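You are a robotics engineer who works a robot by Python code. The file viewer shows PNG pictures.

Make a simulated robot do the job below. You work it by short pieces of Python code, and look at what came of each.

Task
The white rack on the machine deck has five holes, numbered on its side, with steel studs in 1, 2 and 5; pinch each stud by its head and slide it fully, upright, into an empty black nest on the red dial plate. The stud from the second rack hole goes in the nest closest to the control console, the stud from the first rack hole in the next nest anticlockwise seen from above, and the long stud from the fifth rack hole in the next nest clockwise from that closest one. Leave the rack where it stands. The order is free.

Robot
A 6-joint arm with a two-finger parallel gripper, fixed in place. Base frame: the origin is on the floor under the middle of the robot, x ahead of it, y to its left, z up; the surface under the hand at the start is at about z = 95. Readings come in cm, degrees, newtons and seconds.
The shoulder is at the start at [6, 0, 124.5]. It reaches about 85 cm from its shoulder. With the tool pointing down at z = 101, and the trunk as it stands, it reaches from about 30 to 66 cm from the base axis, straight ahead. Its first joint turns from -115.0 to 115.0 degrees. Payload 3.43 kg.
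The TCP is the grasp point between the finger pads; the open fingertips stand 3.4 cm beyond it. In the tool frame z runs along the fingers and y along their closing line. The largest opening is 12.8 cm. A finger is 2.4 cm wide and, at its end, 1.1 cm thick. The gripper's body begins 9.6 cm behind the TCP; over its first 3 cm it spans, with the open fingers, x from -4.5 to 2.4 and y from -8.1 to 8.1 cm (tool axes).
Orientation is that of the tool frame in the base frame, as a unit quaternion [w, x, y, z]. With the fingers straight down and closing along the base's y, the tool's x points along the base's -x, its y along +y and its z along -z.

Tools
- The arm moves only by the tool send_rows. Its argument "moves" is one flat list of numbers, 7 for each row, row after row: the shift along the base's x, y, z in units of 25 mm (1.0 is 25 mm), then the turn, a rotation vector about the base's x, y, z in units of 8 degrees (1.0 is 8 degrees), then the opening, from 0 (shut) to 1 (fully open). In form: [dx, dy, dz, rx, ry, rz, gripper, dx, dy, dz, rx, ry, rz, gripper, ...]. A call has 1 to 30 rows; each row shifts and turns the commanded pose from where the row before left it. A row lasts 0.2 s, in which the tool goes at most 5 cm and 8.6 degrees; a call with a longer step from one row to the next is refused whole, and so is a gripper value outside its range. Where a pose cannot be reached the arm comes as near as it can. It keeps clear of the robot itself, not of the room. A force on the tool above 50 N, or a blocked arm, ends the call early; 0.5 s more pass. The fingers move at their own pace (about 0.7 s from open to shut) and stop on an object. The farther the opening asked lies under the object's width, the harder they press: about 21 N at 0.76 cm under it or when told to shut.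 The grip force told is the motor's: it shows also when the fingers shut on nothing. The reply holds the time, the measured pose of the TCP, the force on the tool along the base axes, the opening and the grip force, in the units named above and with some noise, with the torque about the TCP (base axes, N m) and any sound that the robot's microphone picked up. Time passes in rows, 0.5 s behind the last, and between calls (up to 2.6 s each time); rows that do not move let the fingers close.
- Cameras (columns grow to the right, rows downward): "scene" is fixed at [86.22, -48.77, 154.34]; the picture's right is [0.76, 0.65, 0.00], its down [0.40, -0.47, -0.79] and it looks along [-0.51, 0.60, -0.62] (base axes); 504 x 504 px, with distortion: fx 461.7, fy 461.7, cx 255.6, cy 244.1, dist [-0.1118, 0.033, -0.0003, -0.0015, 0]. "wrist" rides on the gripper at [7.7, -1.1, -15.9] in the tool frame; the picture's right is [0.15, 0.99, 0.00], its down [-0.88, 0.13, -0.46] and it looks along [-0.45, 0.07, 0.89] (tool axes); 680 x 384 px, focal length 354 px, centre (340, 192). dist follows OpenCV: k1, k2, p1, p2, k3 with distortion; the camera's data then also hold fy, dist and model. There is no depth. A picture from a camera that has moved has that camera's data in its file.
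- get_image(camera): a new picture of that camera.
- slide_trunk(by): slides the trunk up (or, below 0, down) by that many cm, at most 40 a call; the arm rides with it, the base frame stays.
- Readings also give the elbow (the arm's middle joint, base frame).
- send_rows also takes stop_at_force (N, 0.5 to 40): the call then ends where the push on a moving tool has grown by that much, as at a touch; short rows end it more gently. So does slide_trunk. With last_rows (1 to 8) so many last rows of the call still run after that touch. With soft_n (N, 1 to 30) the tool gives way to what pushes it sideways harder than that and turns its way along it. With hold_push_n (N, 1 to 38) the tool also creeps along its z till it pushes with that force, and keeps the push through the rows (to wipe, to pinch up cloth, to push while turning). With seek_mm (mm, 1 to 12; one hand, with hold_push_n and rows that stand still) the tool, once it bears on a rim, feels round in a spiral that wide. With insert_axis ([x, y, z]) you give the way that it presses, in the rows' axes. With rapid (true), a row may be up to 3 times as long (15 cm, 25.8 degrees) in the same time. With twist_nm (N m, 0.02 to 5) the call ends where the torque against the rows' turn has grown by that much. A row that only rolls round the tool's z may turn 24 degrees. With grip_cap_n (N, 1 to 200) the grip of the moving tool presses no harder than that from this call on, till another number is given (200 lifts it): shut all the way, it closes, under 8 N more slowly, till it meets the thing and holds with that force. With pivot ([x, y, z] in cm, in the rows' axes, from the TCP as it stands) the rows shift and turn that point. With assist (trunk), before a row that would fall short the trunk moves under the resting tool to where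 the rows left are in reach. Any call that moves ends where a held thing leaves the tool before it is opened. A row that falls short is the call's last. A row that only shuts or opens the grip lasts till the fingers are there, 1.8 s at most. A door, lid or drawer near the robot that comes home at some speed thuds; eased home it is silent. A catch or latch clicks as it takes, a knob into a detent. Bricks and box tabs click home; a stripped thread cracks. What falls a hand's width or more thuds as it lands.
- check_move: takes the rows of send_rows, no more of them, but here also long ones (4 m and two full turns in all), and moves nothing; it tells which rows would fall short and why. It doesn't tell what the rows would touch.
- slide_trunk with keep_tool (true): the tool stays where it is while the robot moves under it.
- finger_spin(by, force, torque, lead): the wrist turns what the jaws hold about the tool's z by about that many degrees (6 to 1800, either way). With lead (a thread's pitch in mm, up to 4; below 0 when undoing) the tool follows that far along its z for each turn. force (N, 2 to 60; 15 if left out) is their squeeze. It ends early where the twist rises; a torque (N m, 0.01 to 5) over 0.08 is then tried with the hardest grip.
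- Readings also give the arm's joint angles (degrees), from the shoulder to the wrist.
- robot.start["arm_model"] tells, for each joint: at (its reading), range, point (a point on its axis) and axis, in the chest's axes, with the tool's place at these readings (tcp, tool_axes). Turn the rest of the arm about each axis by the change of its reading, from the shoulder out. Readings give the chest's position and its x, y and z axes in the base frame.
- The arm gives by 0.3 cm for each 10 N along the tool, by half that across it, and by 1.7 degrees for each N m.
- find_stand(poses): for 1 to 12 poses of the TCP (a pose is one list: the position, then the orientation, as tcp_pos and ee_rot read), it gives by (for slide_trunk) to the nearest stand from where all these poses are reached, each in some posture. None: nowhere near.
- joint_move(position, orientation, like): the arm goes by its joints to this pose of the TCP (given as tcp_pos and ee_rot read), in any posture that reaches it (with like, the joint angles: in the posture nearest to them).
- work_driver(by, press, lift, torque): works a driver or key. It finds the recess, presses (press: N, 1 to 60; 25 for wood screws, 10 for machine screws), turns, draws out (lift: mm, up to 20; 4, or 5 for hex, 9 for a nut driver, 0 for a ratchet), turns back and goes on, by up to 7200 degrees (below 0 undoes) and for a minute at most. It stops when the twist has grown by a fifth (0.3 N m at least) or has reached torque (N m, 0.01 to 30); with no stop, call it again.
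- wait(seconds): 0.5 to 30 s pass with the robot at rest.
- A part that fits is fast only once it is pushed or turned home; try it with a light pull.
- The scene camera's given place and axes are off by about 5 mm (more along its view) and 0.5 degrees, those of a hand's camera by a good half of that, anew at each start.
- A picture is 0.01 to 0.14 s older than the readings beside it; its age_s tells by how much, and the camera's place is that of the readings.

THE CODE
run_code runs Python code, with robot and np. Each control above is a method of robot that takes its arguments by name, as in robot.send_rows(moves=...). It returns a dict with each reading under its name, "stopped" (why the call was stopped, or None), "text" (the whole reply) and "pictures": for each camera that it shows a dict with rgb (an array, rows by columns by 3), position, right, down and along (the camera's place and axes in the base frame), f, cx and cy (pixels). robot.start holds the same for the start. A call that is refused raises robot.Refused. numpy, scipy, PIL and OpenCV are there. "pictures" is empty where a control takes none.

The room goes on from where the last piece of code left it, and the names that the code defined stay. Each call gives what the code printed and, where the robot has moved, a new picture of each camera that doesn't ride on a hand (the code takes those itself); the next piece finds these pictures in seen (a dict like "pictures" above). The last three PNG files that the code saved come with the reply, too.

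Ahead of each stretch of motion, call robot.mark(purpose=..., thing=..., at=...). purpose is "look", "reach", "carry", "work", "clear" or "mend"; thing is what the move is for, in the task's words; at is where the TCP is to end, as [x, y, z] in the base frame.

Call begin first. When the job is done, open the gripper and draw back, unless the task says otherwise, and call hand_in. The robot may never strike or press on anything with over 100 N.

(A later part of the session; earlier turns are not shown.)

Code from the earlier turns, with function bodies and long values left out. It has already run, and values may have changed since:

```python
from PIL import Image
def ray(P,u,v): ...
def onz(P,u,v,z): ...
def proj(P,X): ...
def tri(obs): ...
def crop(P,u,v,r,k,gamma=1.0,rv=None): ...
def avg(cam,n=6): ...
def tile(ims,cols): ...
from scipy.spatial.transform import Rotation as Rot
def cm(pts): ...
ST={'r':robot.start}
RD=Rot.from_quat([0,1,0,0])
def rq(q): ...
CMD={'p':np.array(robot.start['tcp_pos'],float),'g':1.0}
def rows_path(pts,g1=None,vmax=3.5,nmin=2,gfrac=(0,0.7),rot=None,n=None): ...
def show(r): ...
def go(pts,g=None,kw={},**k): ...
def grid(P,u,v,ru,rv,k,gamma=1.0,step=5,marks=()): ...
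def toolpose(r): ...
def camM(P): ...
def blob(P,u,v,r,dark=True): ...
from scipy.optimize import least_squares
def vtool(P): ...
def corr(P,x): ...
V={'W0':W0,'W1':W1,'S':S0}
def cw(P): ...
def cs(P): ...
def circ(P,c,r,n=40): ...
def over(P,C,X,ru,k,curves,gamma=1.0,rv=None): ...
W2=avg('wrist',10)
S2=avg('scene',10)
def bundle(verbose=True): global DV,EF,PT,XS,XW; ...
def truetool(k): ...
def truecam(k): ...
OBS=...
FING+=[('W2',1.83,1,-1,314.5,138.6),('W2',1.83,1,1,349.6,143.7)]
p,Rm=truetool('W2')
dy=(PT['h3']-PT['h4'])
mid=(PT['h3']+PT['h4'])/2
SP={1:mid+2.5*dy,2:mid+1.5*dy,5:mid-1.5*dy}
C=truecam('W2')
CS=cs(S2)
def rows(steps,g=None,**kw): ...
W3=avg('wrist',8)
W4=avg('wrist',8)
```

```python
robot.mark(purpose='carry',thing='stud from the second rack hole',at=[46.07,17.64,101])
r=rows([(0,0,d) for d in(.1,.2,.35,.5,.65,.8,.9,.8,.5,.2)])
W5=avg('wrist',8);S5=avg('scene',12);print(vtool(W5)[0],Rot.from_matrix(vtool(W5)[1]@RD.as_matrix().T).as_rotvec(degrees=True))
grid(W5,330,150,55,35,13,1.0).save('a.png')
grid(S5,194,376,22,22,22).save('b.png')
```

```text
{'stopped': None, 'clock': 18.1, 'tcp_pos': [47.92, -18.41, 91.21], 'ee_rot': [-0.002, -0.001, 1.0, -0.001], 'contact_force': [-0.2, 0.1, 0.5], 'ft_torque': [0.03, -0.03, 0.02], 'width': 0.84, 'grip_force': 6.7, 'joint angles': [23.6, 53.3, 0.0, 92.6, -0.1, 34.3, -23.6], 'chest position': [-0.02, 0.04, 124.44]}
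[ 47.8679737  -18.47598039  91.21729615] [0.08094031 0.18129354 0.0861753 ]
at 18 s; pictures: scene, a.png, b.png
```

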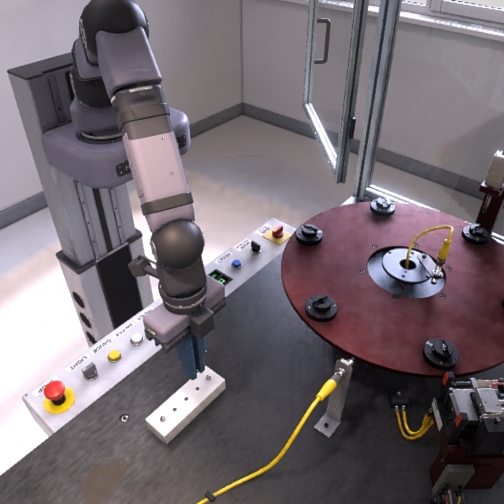

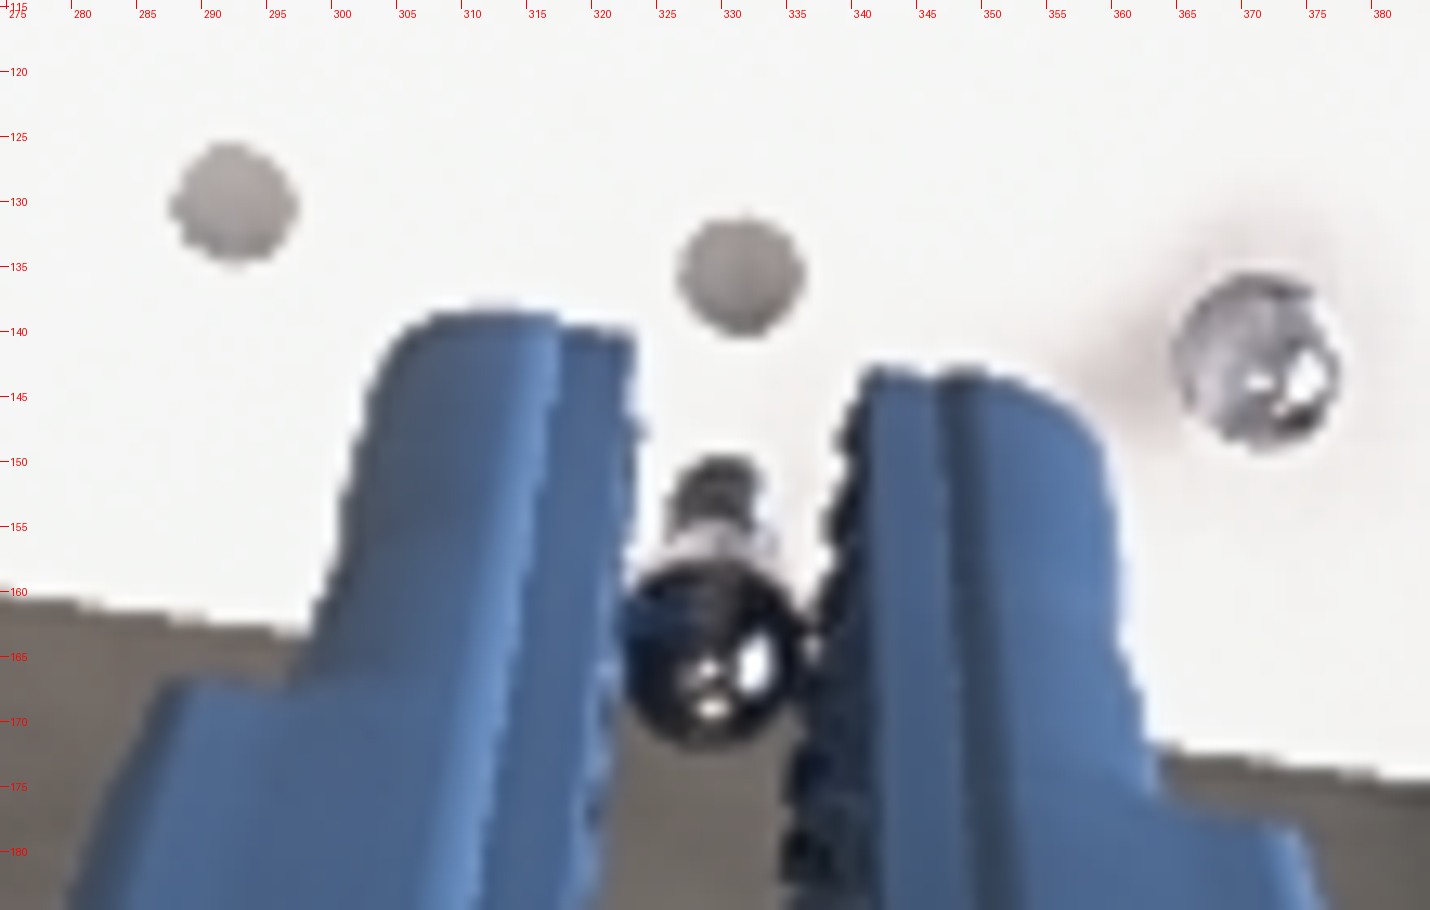

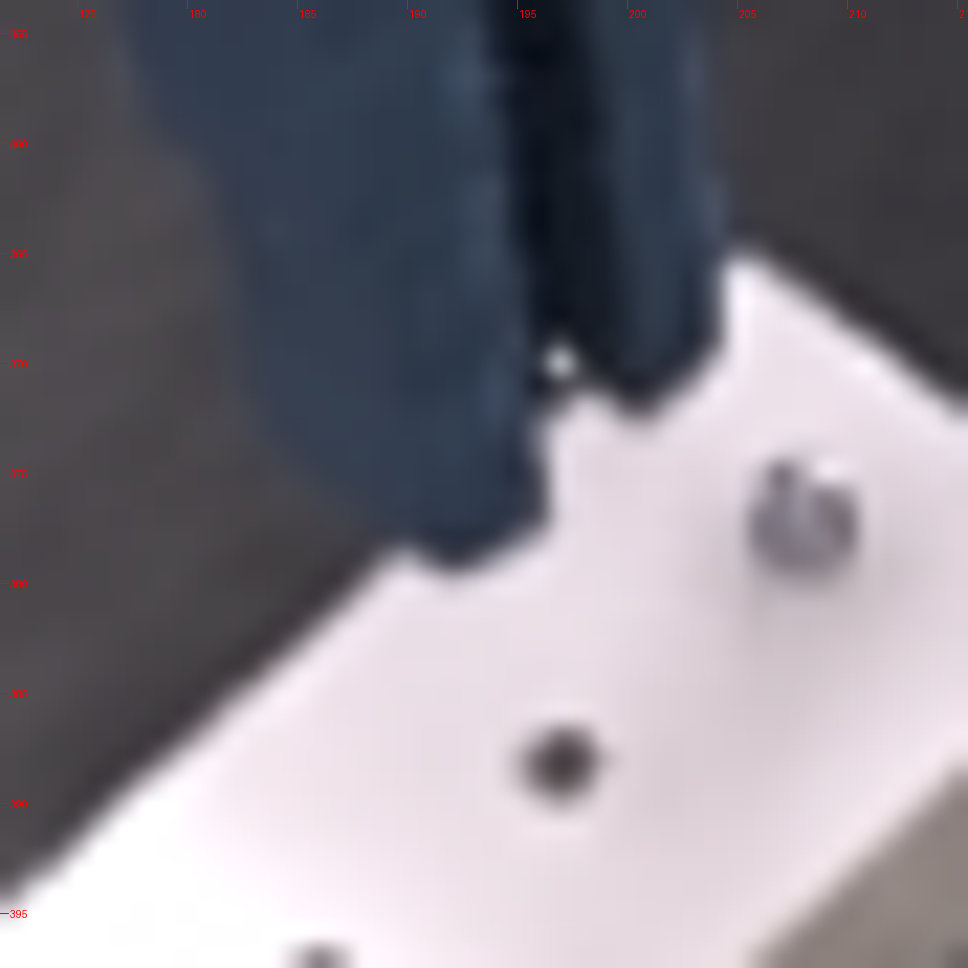

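```python
tgt=[46.07,17.64,105.8];ctl=[[47.8,-18.4,109],[46.5,-2,110],tgt]
R,Q,_=rows_path(ctl);print(Q.round(1)[::2],robot.check_move(moves=R)['text'])
r=go(ctl)
W6=avg('wrist',12);S6=avg('scene',12);print(vtool(W6)[0],Rot.from_matrix(vtool(W6)[1]@RD.as_matrix().T).as_rotvec(degrees=True))
Image.fromarray(W6['rgb']).resize((1360,768),Image.LANCZOS).save('w.png')
grid(W6,331,136,50,45,13,0.6).save('a.png')
grid(S6,309,222,26,26,20,0.7).save('b.png')
```

```text
[[ 47.9 -18.3  91.3]
 [ 47.9 -18.3  92.6]
 [ 47.8 -17.9  96. ]
 [ 47.7 -16.  100.8]
 [ 47.3 -11.6 105.1]
 [ 47.   -5.2 107.4]
 [ 46.6   1.6 107.9]
 [ 46.4   7.8 107.5]
 [ 46.2  12.9 106.7]
 [ 46.1  16.4 106.1]
 [ 46.1  17.6 105.8]] every row is in reach
{'stopped': 'stopped in row 11: the held thing left the tool; the commanded pose is now the measured one', 'clock': 20.7, 'tcp_pos': [47.01, -7.6, 106.74], 'ee_rot': [0.0, 0.0, 1.0, -0.003], 'contact_force': [0.1, 0.2, -0.1], 'ft_torque': [0.03, 0.02, 0.0], 'width': 0.02, 'grip_force': 15.3, 'joint angles': [10.0, 27.1, 0.0, 104.4, -0.5, 48.4, -9.7], 'chest position': [0.05, -0.04, 124.6]}
[ 47.18108701  -7.63197507 106.91055655] [-0.27721091 -0.04241674  0.03681985]
at 21 s; pictures: scene, w.png, a.png, b.png
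```

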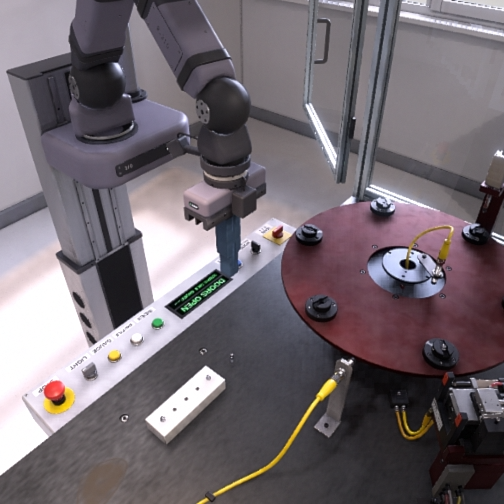

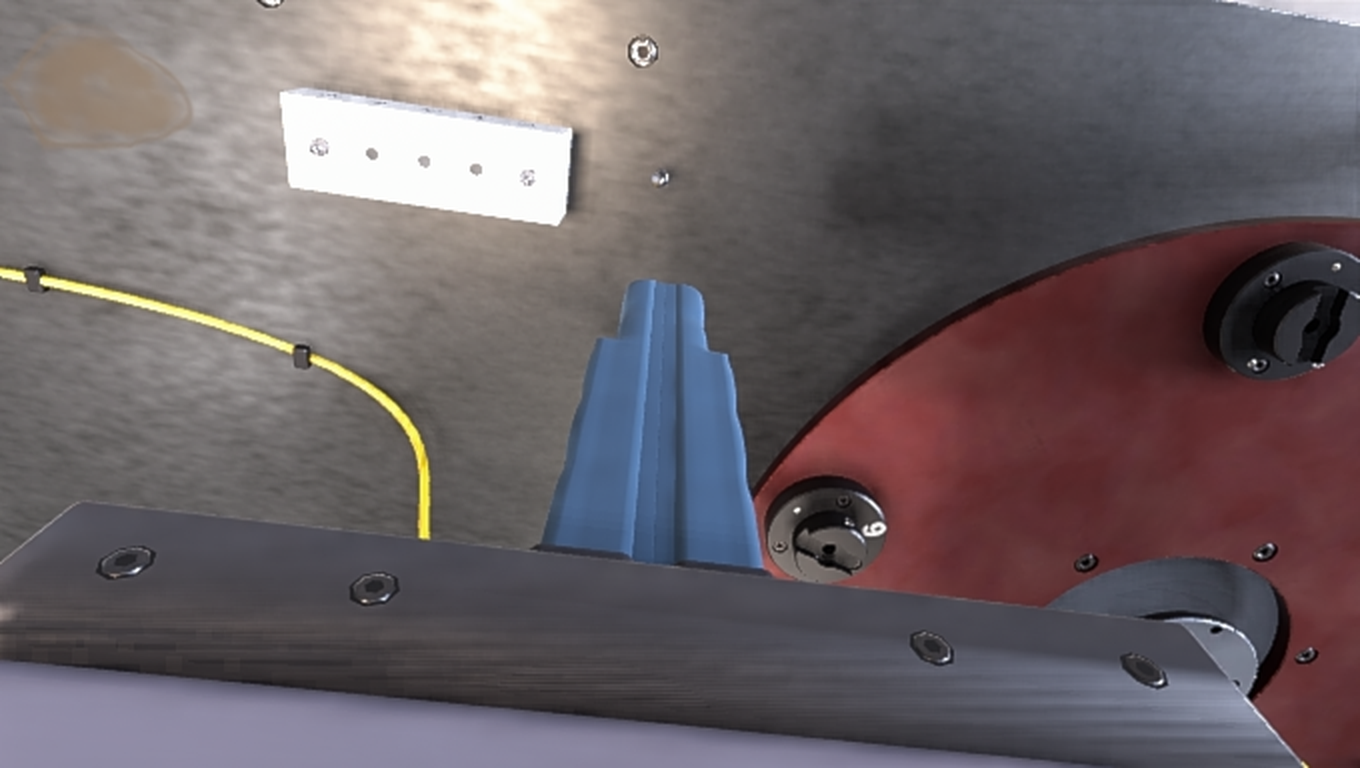

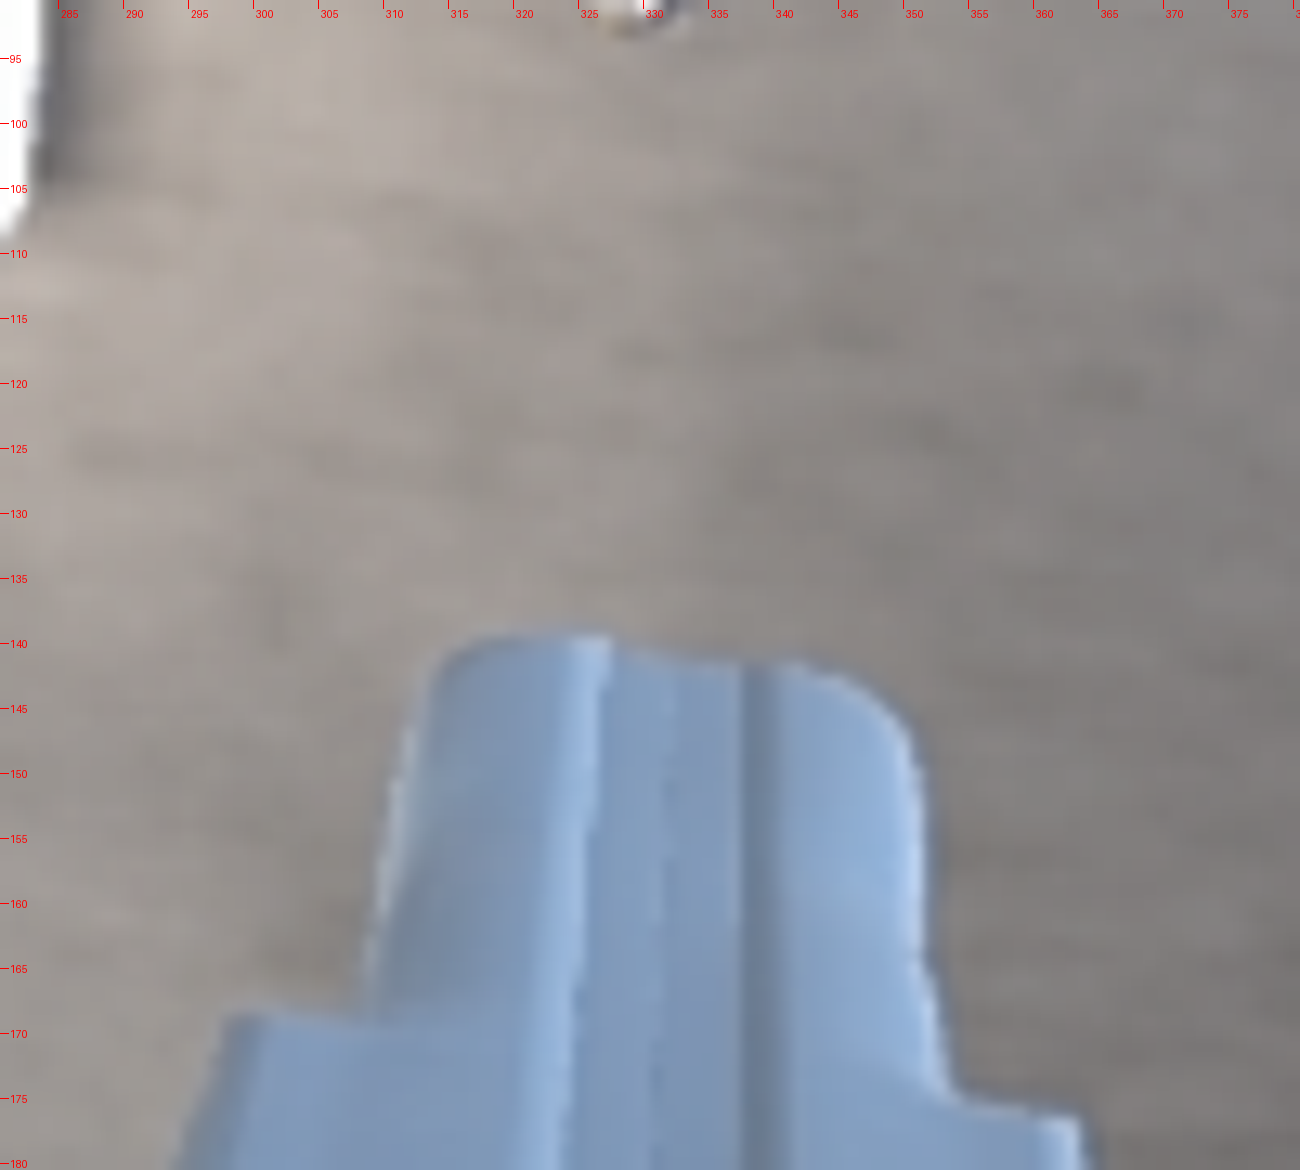

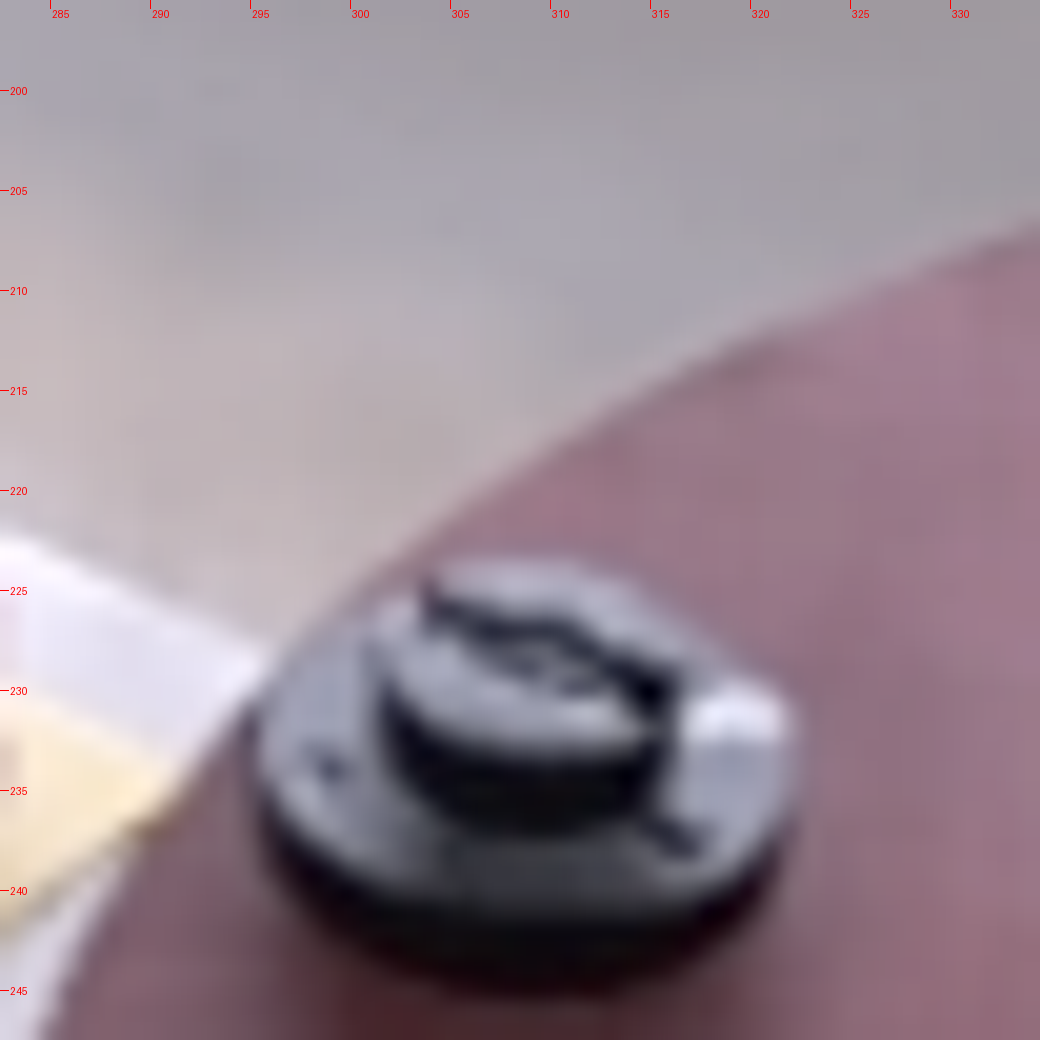

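```python
print(r['text'])
W7=avg('wrist',12);S7=avg('scene',12)
tile([grid(W6,330,89,14,14,24,0.9),grid(W7,330,89,14,14,24,0.9),grid(S6,232,357,12,12,28,0.8),grid(S7,232,357,12,12,28,0.8)],2).save('a.png')
print(onz(cw(W7),330,89,80.3),onz(cs(S7),232,357,80.3),tri([(cw(W7),330,89),(cs(S7),232,357)]))
Image.fromarray(W7['rgb']).resize((1360,768),Image.LANCZOS).save('w.png')
tile([grid(W7,650,160,30,36,10,0.55),grid(W7,413,266,30,36,10,0.7)],2).save('b.png')
```

```text
clock: 20.7
tcp_pos: [47.01, -7.6, 106.74]
ee_rot: [0.0, 0.0, 1.0, -0.003]
contact_force: [0.1, 0.2, -0.1]
ft_torque: [0.03, 0.02, 0.0]
width: 0.02
grip_force: 15.3
joint angles: [10.0, 27.1, 0.0, 104.4, -0.5, 48.4, -9.7]
elbow: [22.49, -2.89, 149.31]
joints allow a turn about the tool's z of: [180.0, -160.0]
trunk travel left (down, up): [-92.5, 6.5]
chest position: [0.05, -0.04, 124.6]
chest axes: [[1.0, 0.0, -0.0001], [0.0, 1.0, 0.0008], [0.0001, -0.0008, 1.0]]
heard: thud
stopped in row 11: the held thing left the tool; the commanded pose is now the measured one
[47.62319216 -8.19453173 80.3       ] [46.50028912 -7.60748302 80.3       ] (array([47.29262668, -8.27500635, 81.66795048]), [0.104, 0.104])
at 21 s; pictures: a.png, w.png, b.png
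```

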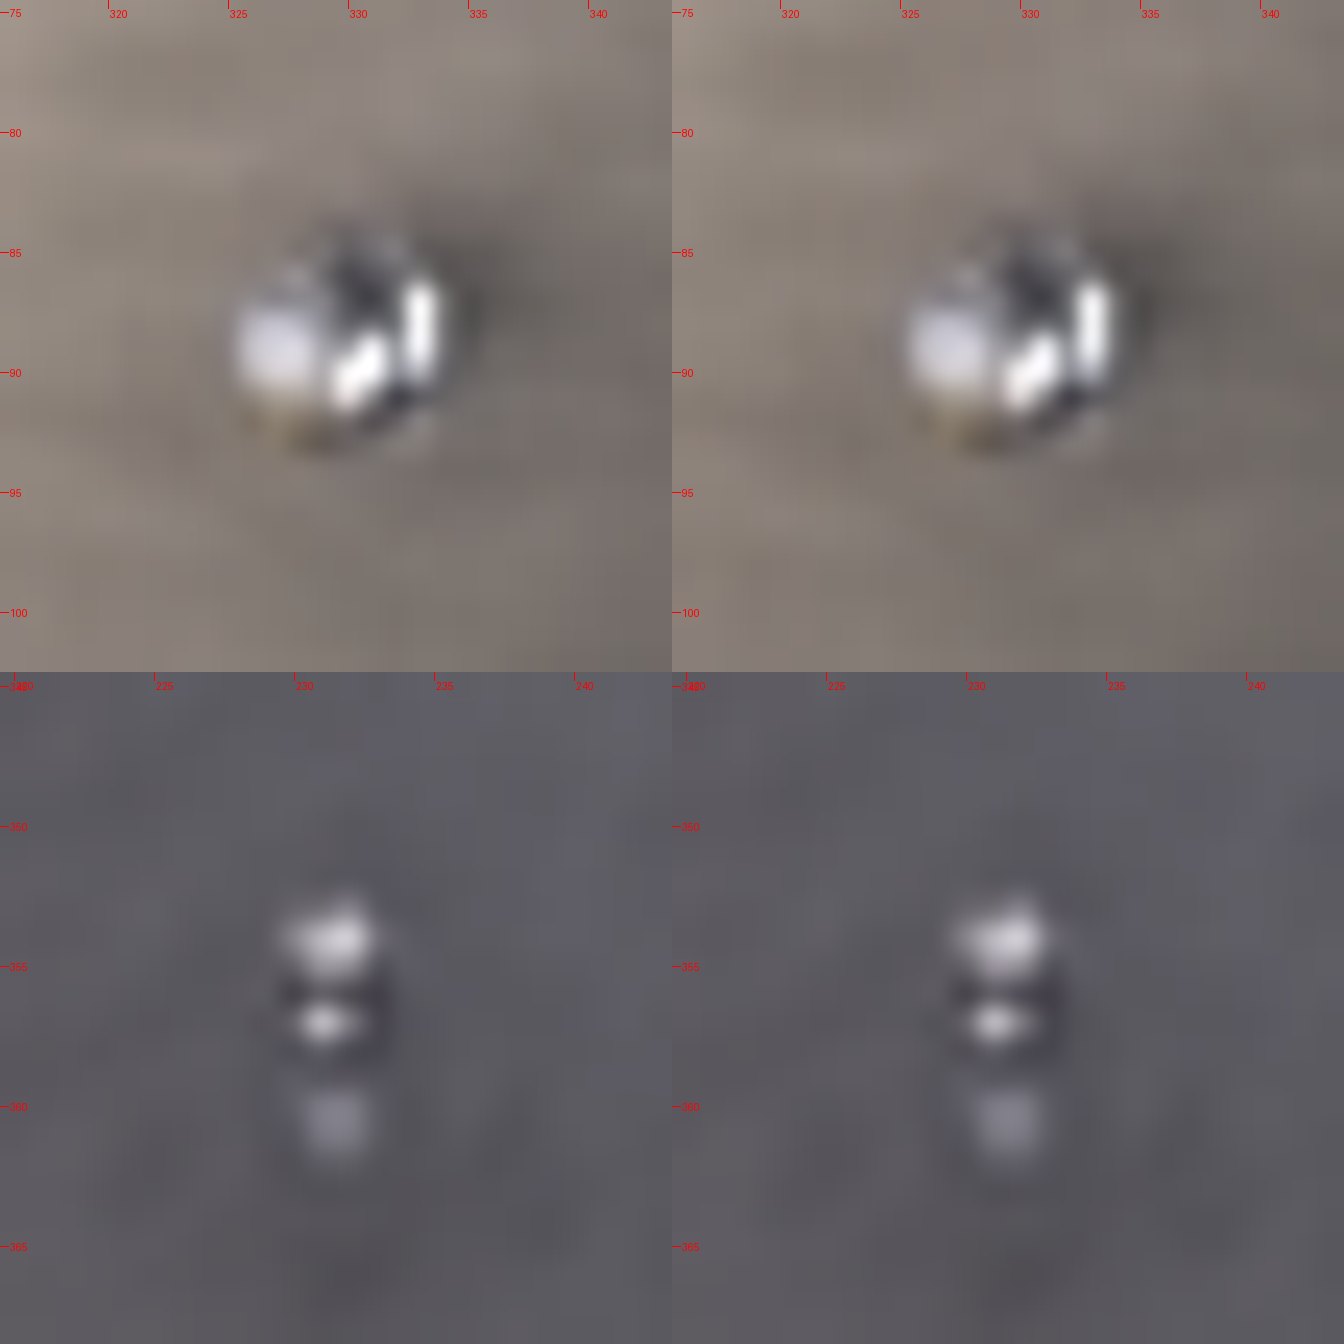

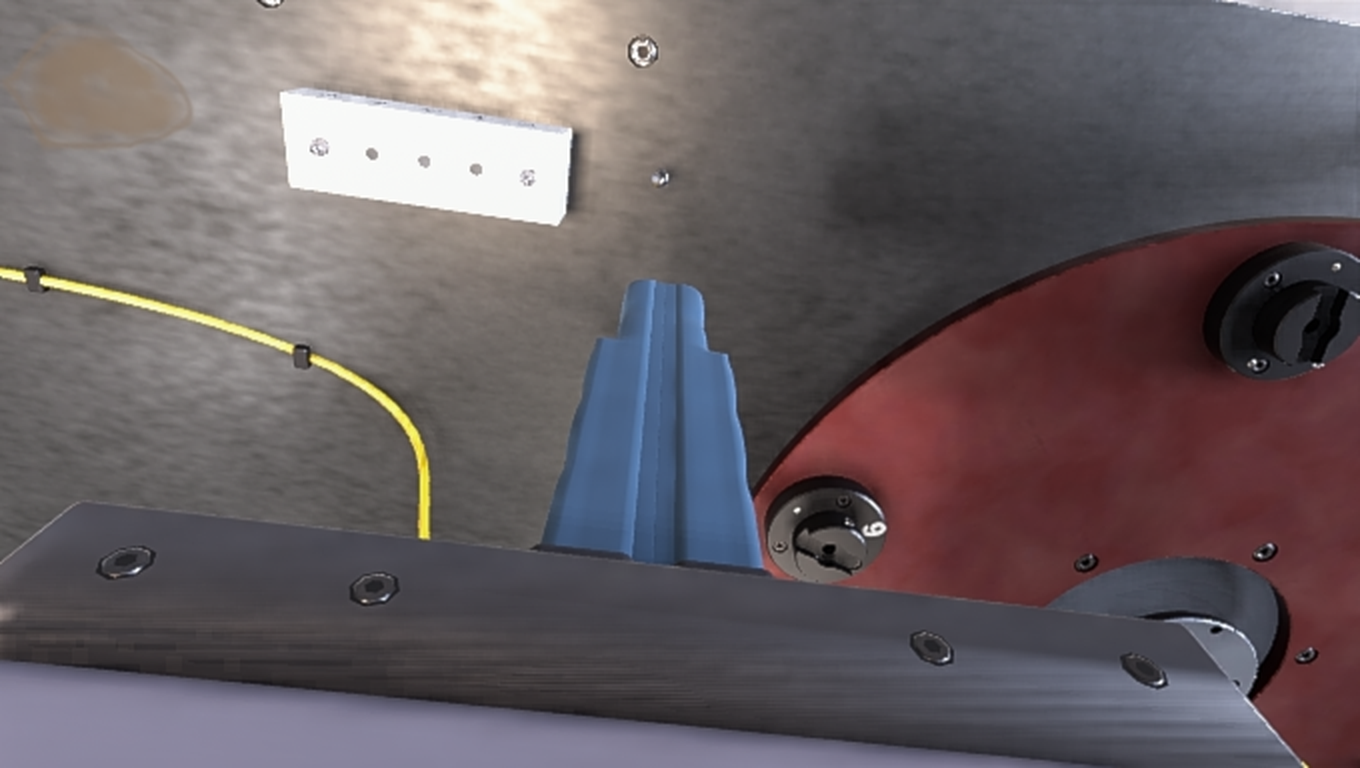

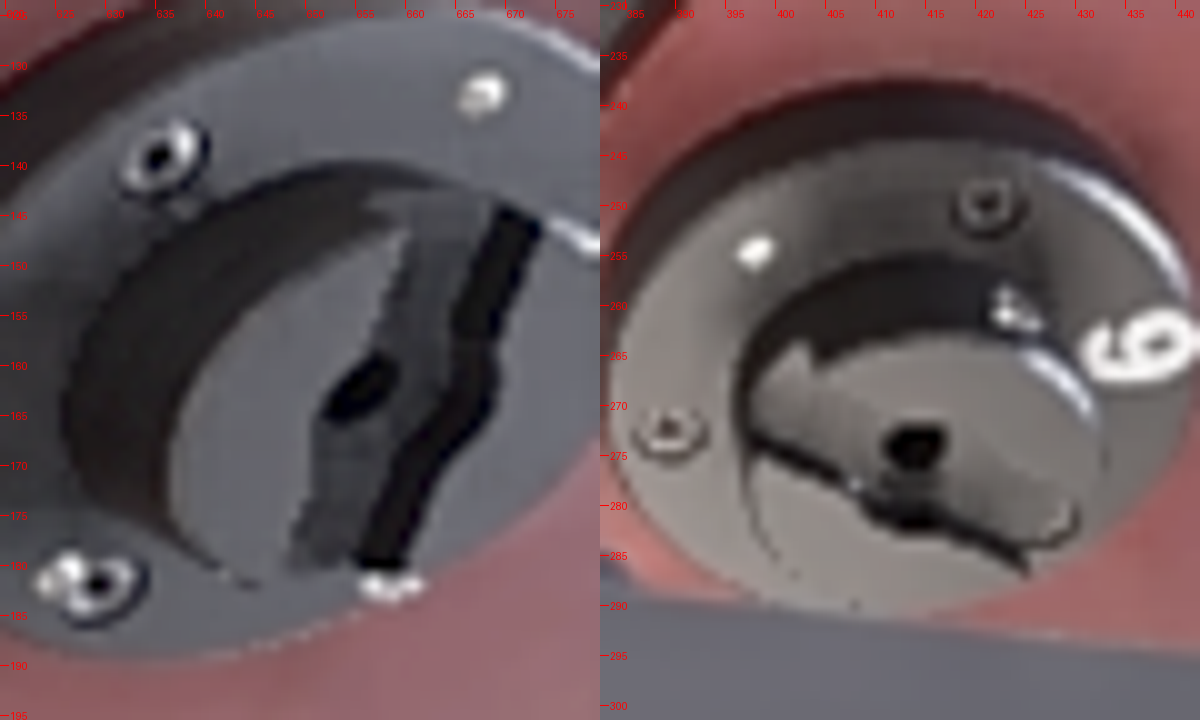

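```python
V.update(W4=W4,W5=W5,W7=W7)
C7=cw(W7)
new=[]
for k,P in(('W4',W4),('W5',W5),('W7',W7)):
    C=cw(P)
    for n,X in(('h2',SP[2]),('h3',PT['h3']),('h4',PT['h4']),('scA',PT['scA'])):
        if n=='h2' and k=='W4': continue
        u,v=proj(C,X)
        rr={'W4':7,'W5':6,'W7':5}[k]
        if n=='scA': rr={'W4':7,'W5':6,'W7':3}[k]
        b,dm=blob(P,u,v,rr);b,dm=blob(P,*b,rr);print(k,n,round(u,1),round(v,1),b,dm);new.append((n,k,b[0],b[1],.25 if n!='scA' else .5))
OBS+=new+[('h2','S',197.0,388.1,.25),('n5','W7',654.7,162.6,.7),('n6','W7',414.0,274.2,.4),('n6','S',321.7,302.3,.6),
 ('n5a','W7',634.7,139.2,.4),('n5a','W0',309.0,91.1,.4),('n5b','W7',628.3,181.7,.4),('n5b','W0',318.4,123.2,.4),('n5p','W7',667.3,132.6,.4),('n5p','W0',329.0,86.5,.4)]
bundle()
for k in('W2','W4','W5','W7'):
    p,Rm=truetool(k);print(k,p.round(3),Rot.from_matrix(Rm@RD.as_matrix().T).as_rotvec(degrees=True).round(2))
```

```text
W4 h3 282.4 156.3 [283.01 156.27] 11.89
W4 h4 233.7 149.8 [234.11 149.87] 11.12
W4 scA 485.0 53.3 [485.17  54.5 ] 11.75
W5 h2 333.3 136.5 [331.53 135.86] 9.36
W5 h3 294.1 130.8 [292.54 130.34] 9.27
W5 h4 254.2 125.1 [252.94 124.89] 9.29
W5 scA 460.9 46.7 [460.16  46.91] 9.7
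W7 h2 237.3 82.7 [237.54  84.17] 6.01
W7 h3 211.5 78.8 [211.7   80.26] 5.96
W7 h4 185.4 74.8 [185.55  76.51] 5.97
W7 scA 320.4 24.4 [321.12  25.36] 6.22
wrist [ 0.514  0.009 -0.107  0.017  0.181  0.12 ] [0.054 0.069 0.073 0.187 0.141 0.1  ]
scene [ 0.329 -0.002 -0.026 -0.327  0.406 -0.061] e 0.092 cost 14.9
c1 [ 50.389 -13.651  82.973] [0.078 0.054 0.135]
c2 [ 50.396 -28.552  82.968] [0.08  0.074 0.135]
c3 [ 45.483 -28.527  82.967] [0.065 0.072 0.136]
c4 [ 45.417 -13.687  82.97 ] [0.064 0.054 0.135]
h2 [ 47.942 -18.329  82.968] [0.065 0.043 0.134]
h3 [ 47.948 -21.099  82.97 ] [0.063 0.044 0.134]
h4 [ 47.952 -23.898  82.971] [0.064 0.051 0.136]
n5 [46.098 17.68  97.095] [0.081 0.067 0.134]
n5a [44.744 15.939 96.219] [0.077 0.071 0.131]
n5b [48.288 17.415 96.124] [0.084 0.074 0.134]
n5p [43.875 18.091 96.298] [0.08  0.074 0.135]
n6 [59.689  1.701 97.157] [0.129 0.088 0.163]
scA [ 40.984 -10.124  80.121] [0.061 0.051 0.126]
scB [ 40.958 -30.035  80.086] [0.069 0.081 0.185]
[]
W2 [ 48.062 -18.27   87.751] [-0.06  0.26 -0.02]
W4 [ 47.85  -18.376  86.277] [-0.01  0.16 -0.04]
W5 [ 47.886 -18.402  91.219] [0.13 0.15 0.15]
W7 [ 47.123  -7.664 106.859] [-0.3   0.05 -0.01]
at 21 s; pictures: none, as the robot has not moved
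```

```python
C5=truecam('W5');p,Rm=truetool('W5')
# head base in the tool frame at the grasp
p4,R4=truetool('W4');C4=truecam('W4');hb=onz(C4,329.2,163.2,PT['h2'][2]);HB=R4.T@(hb-p4);print('head base in tool',HB)
X=p+Rm@HB
ims=[over(W5,C5,X,18,18,[circ(C5,X,.43),circ(C5,X+[0,0,.4],.43),circ(C5,X-[0,0,1.2],.24),circ(C5,X-[0,0,1.6],.2)],0.8)]
C7=truecam('W7');CS=cs(S7)
Xh,e=tri([(C7,329.8,88.9),(CS,231.4,355.8)]);print(Xh,e)
Xb=onz(CS,231.6,361,80.1);print('foot by scene',Xb)
B=np.array([Xh[0],Xh[1],80.1])
for P,C,ru,k in((W7,C7,12,27),(S7,CS,12,27)):
    ims.append(over(P,C,B+[0,0,1.2],ru,k,[circ(C,B+[0,0,1.5],.43),circ(C,B+[0,0,1.9],.43),circ(C,B,.24),circ(C,B+[0,0,2.4],.1)],0.7))
ims.append(grid(S7,444,347,12,12,27,0.7))
tile(ims,2).save('a.png')
```

```text
head base in tool [-0.14197173  0.00682688  3.30846232]
[47.16506745 -8.28085496 81.81917545] [0.043, 0.043]
foot by scene [47.0966192  -8.28257936 80.1       ]
at 21 s; pictures: a.png
```

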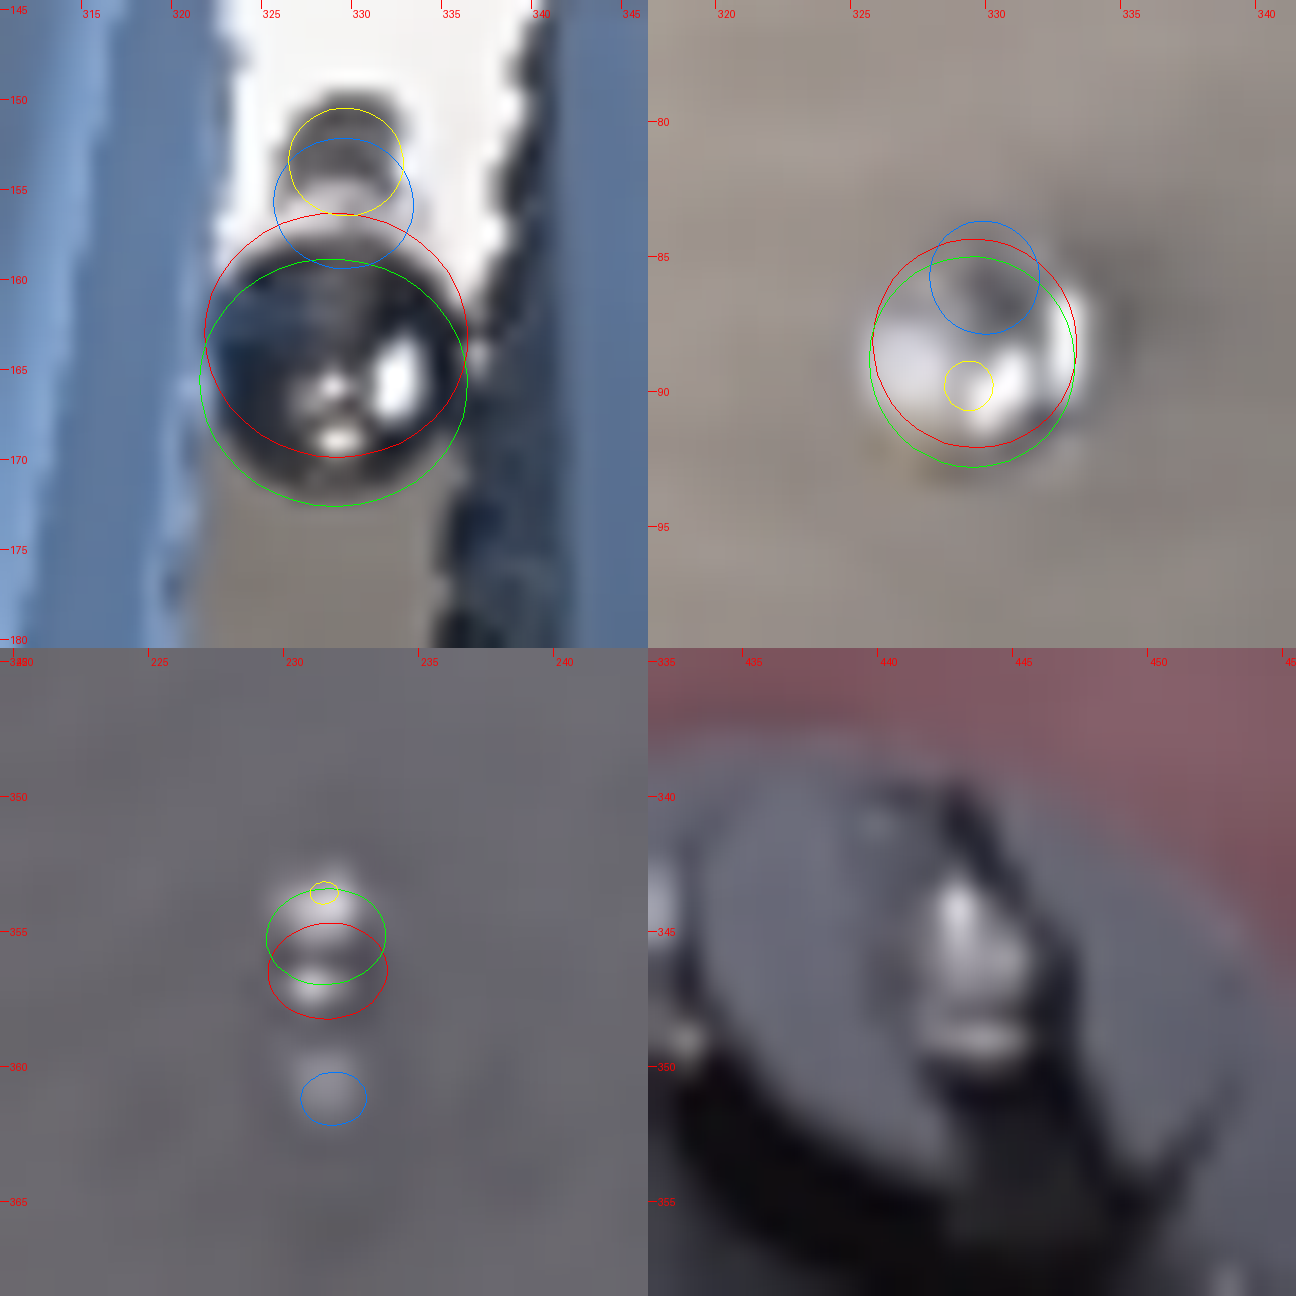

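```python
E=np.array([onz(C7,u/2,v/2,95.2) for u,v in[(756,502),(850,405),(950,327),(1060,271),(1200,232),(1330,224)]])
f=least_squares(lambda x:np.linalg.norm(E[:,:2]-x[:2],axis=1)-x[2],[66,21,24]);print('dial',f.x,f.fun.round(2))
print('clearance of body corner',np.linalg.norm(np.array([47.15+4.5,-8.28+8.1])-f.x[:2])-f.x[2])
CMD['p']=truetool('W7')[0].copy()
R,Q,_=rows_path([[47.15,-8.28,84.6]],0.16);print(robot.check_move(moves=R)['text'])
robot.mark(purpose='mend',thing='fallen stud from the second rack hole',at=[47.15,-8.28,84.7])
r=go([[47.15,-8.28,100],[47.15,-8.28,87.0]],0.16,vmax=2.6,rot=[0.3,-0.03,0])
W8=avg('wrist',12);S8=avg('scene',12);print(vtool(W8)[0],Rot.from_matrix(vtool(W8)[1]@RD.as_matrix().T).as_rotvec(degrees=True))
Image.fromarray(W8['rgb']).resize((1360,768),Image.LANCZOS).save('w.png')
grid(W8,330,150,36,26,20,0.7).save('a.png')
```

```text
dial [66.12659917 21.30917024 23.91180543] [ 0.11 -0.23  0.01  0.12  0.07 -0.08]
clearance of body corner 1.9987399359428828
every row is in reach
{'stopped': None, 'clock': 23.6, 'tcp_pos': [47.02, -8.14, 86.74], 'ee_rot': [0.0, 0.001, 1.0, 0.001], 'contact_force': [-0.1, 0.1, 0.5], 'ft_torque': [-0.01, 0.03, -0.01], 'width': 1.99, 'grip_force': 0.1, 'joint angles': [11.2, 55.8, 0.0, 100.8, 0.2, 23.4, -11.3], 'chest position': [0.05, 0.05, 124.53]}
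[47.02616029 -8.19082709 86.87777897] [ 0.05727608 -0.04965202 -0.12426647]
at 24 s; pictures: scene, w.png, a.png
```

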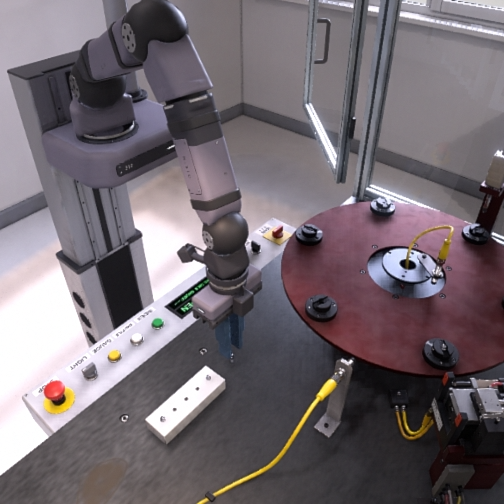

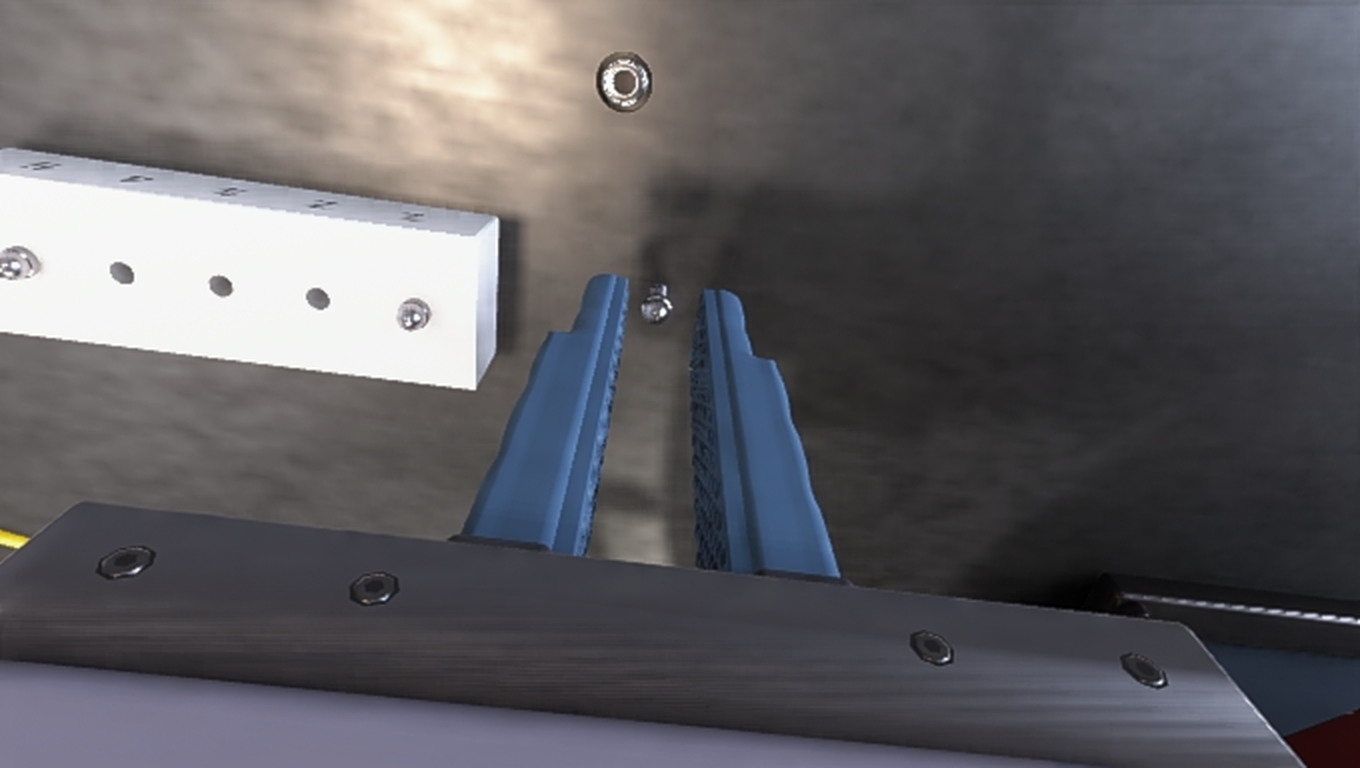

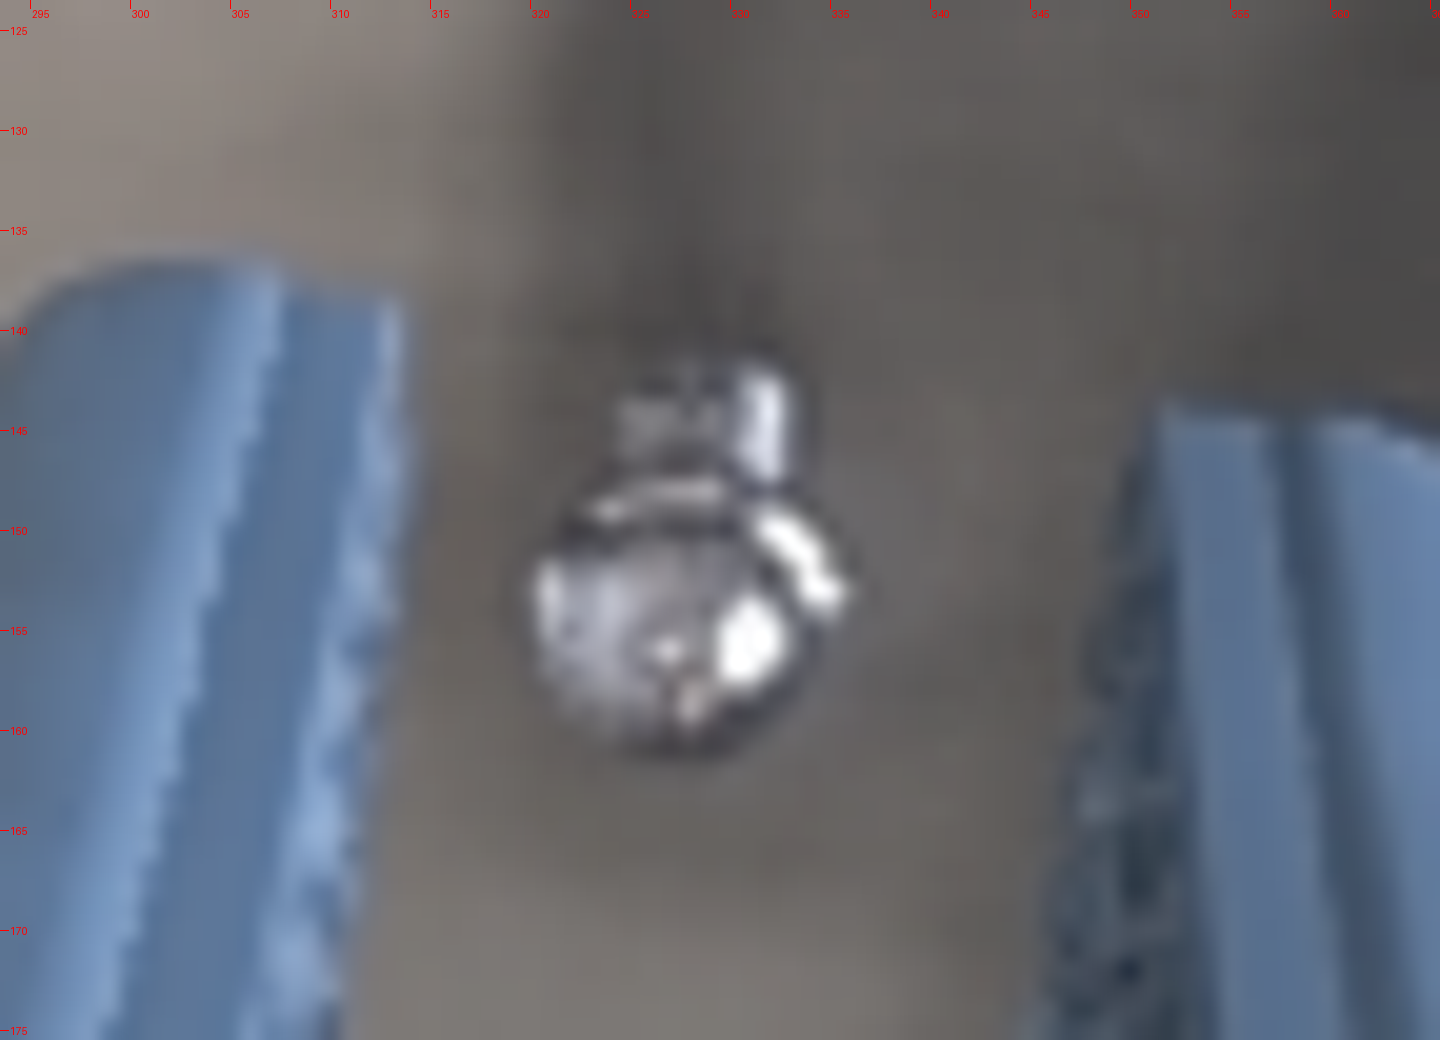

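```python
V['W8']=W8;C=cw(W8)
for n in('h2','h3','h4'):
    u,v=proj(C,PT[n]);b,dm=blob(W8,u,v,9);b,dm=blob(W8,*b,9);print(n,round(u,1),round(v,1),b,dm);OBS.append((n,'W8',b[0],b[1],.25))
print(proj(C,PT['scA']))
tile([grid(W8,206,157,14,14,24,1.6),grid(W8,14,131,14,14,24,1.6),grid(W8,312,41,14,14,24,1.0),grid(S8,231,352,14,14,24,0.6)],2).save('a.png')
OBS.append(('scA','W8',311.6,40.7,.5));bundle(False)
p,Rm=truetool('W8');C8=truecam('W8');print(p,Rot.from_matrix(Rm@RD.as_matrix().T).as_rotvec(degrees=True),PT['h2'])
for z in(81.4,81.6,81.8): print(z,onz(C8,327.9,153.8,z))
print('foot',onz(C8,328.5,144.5,79.95))
print(tri([(C8,327.9,153.8),(cs(S7),231.4,356.5)]))
```

```text
h2 158.1 148.6 [158.57 148.9 ] 11.07
h3 109.7 142.4 [110.09 142.56] 11.05
h4 60.0 135.9 [ 60.68 136.09] 11.28
[311.62594423  40.65704971]
[47.02088622 -8.1994405  86.88806581] [ 0.04232913 -0.0521393  -0.15661406] [ 47.95381023 -18.32717063  82.95253278]
81.4 [47.43019554 -8.2922705  81.4       ]
81.6 [47.35340038 -8.29681807 81.6       ]
81.8 [47.27660521 -8.30136564 81.8       ]
foot [47.3122507  -8.30525957 79.95      ]
(array([47.25892704, -8.35311182, 81.75489681]), [0.062, 0.062])
at 24 s; pictures: a.png
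```

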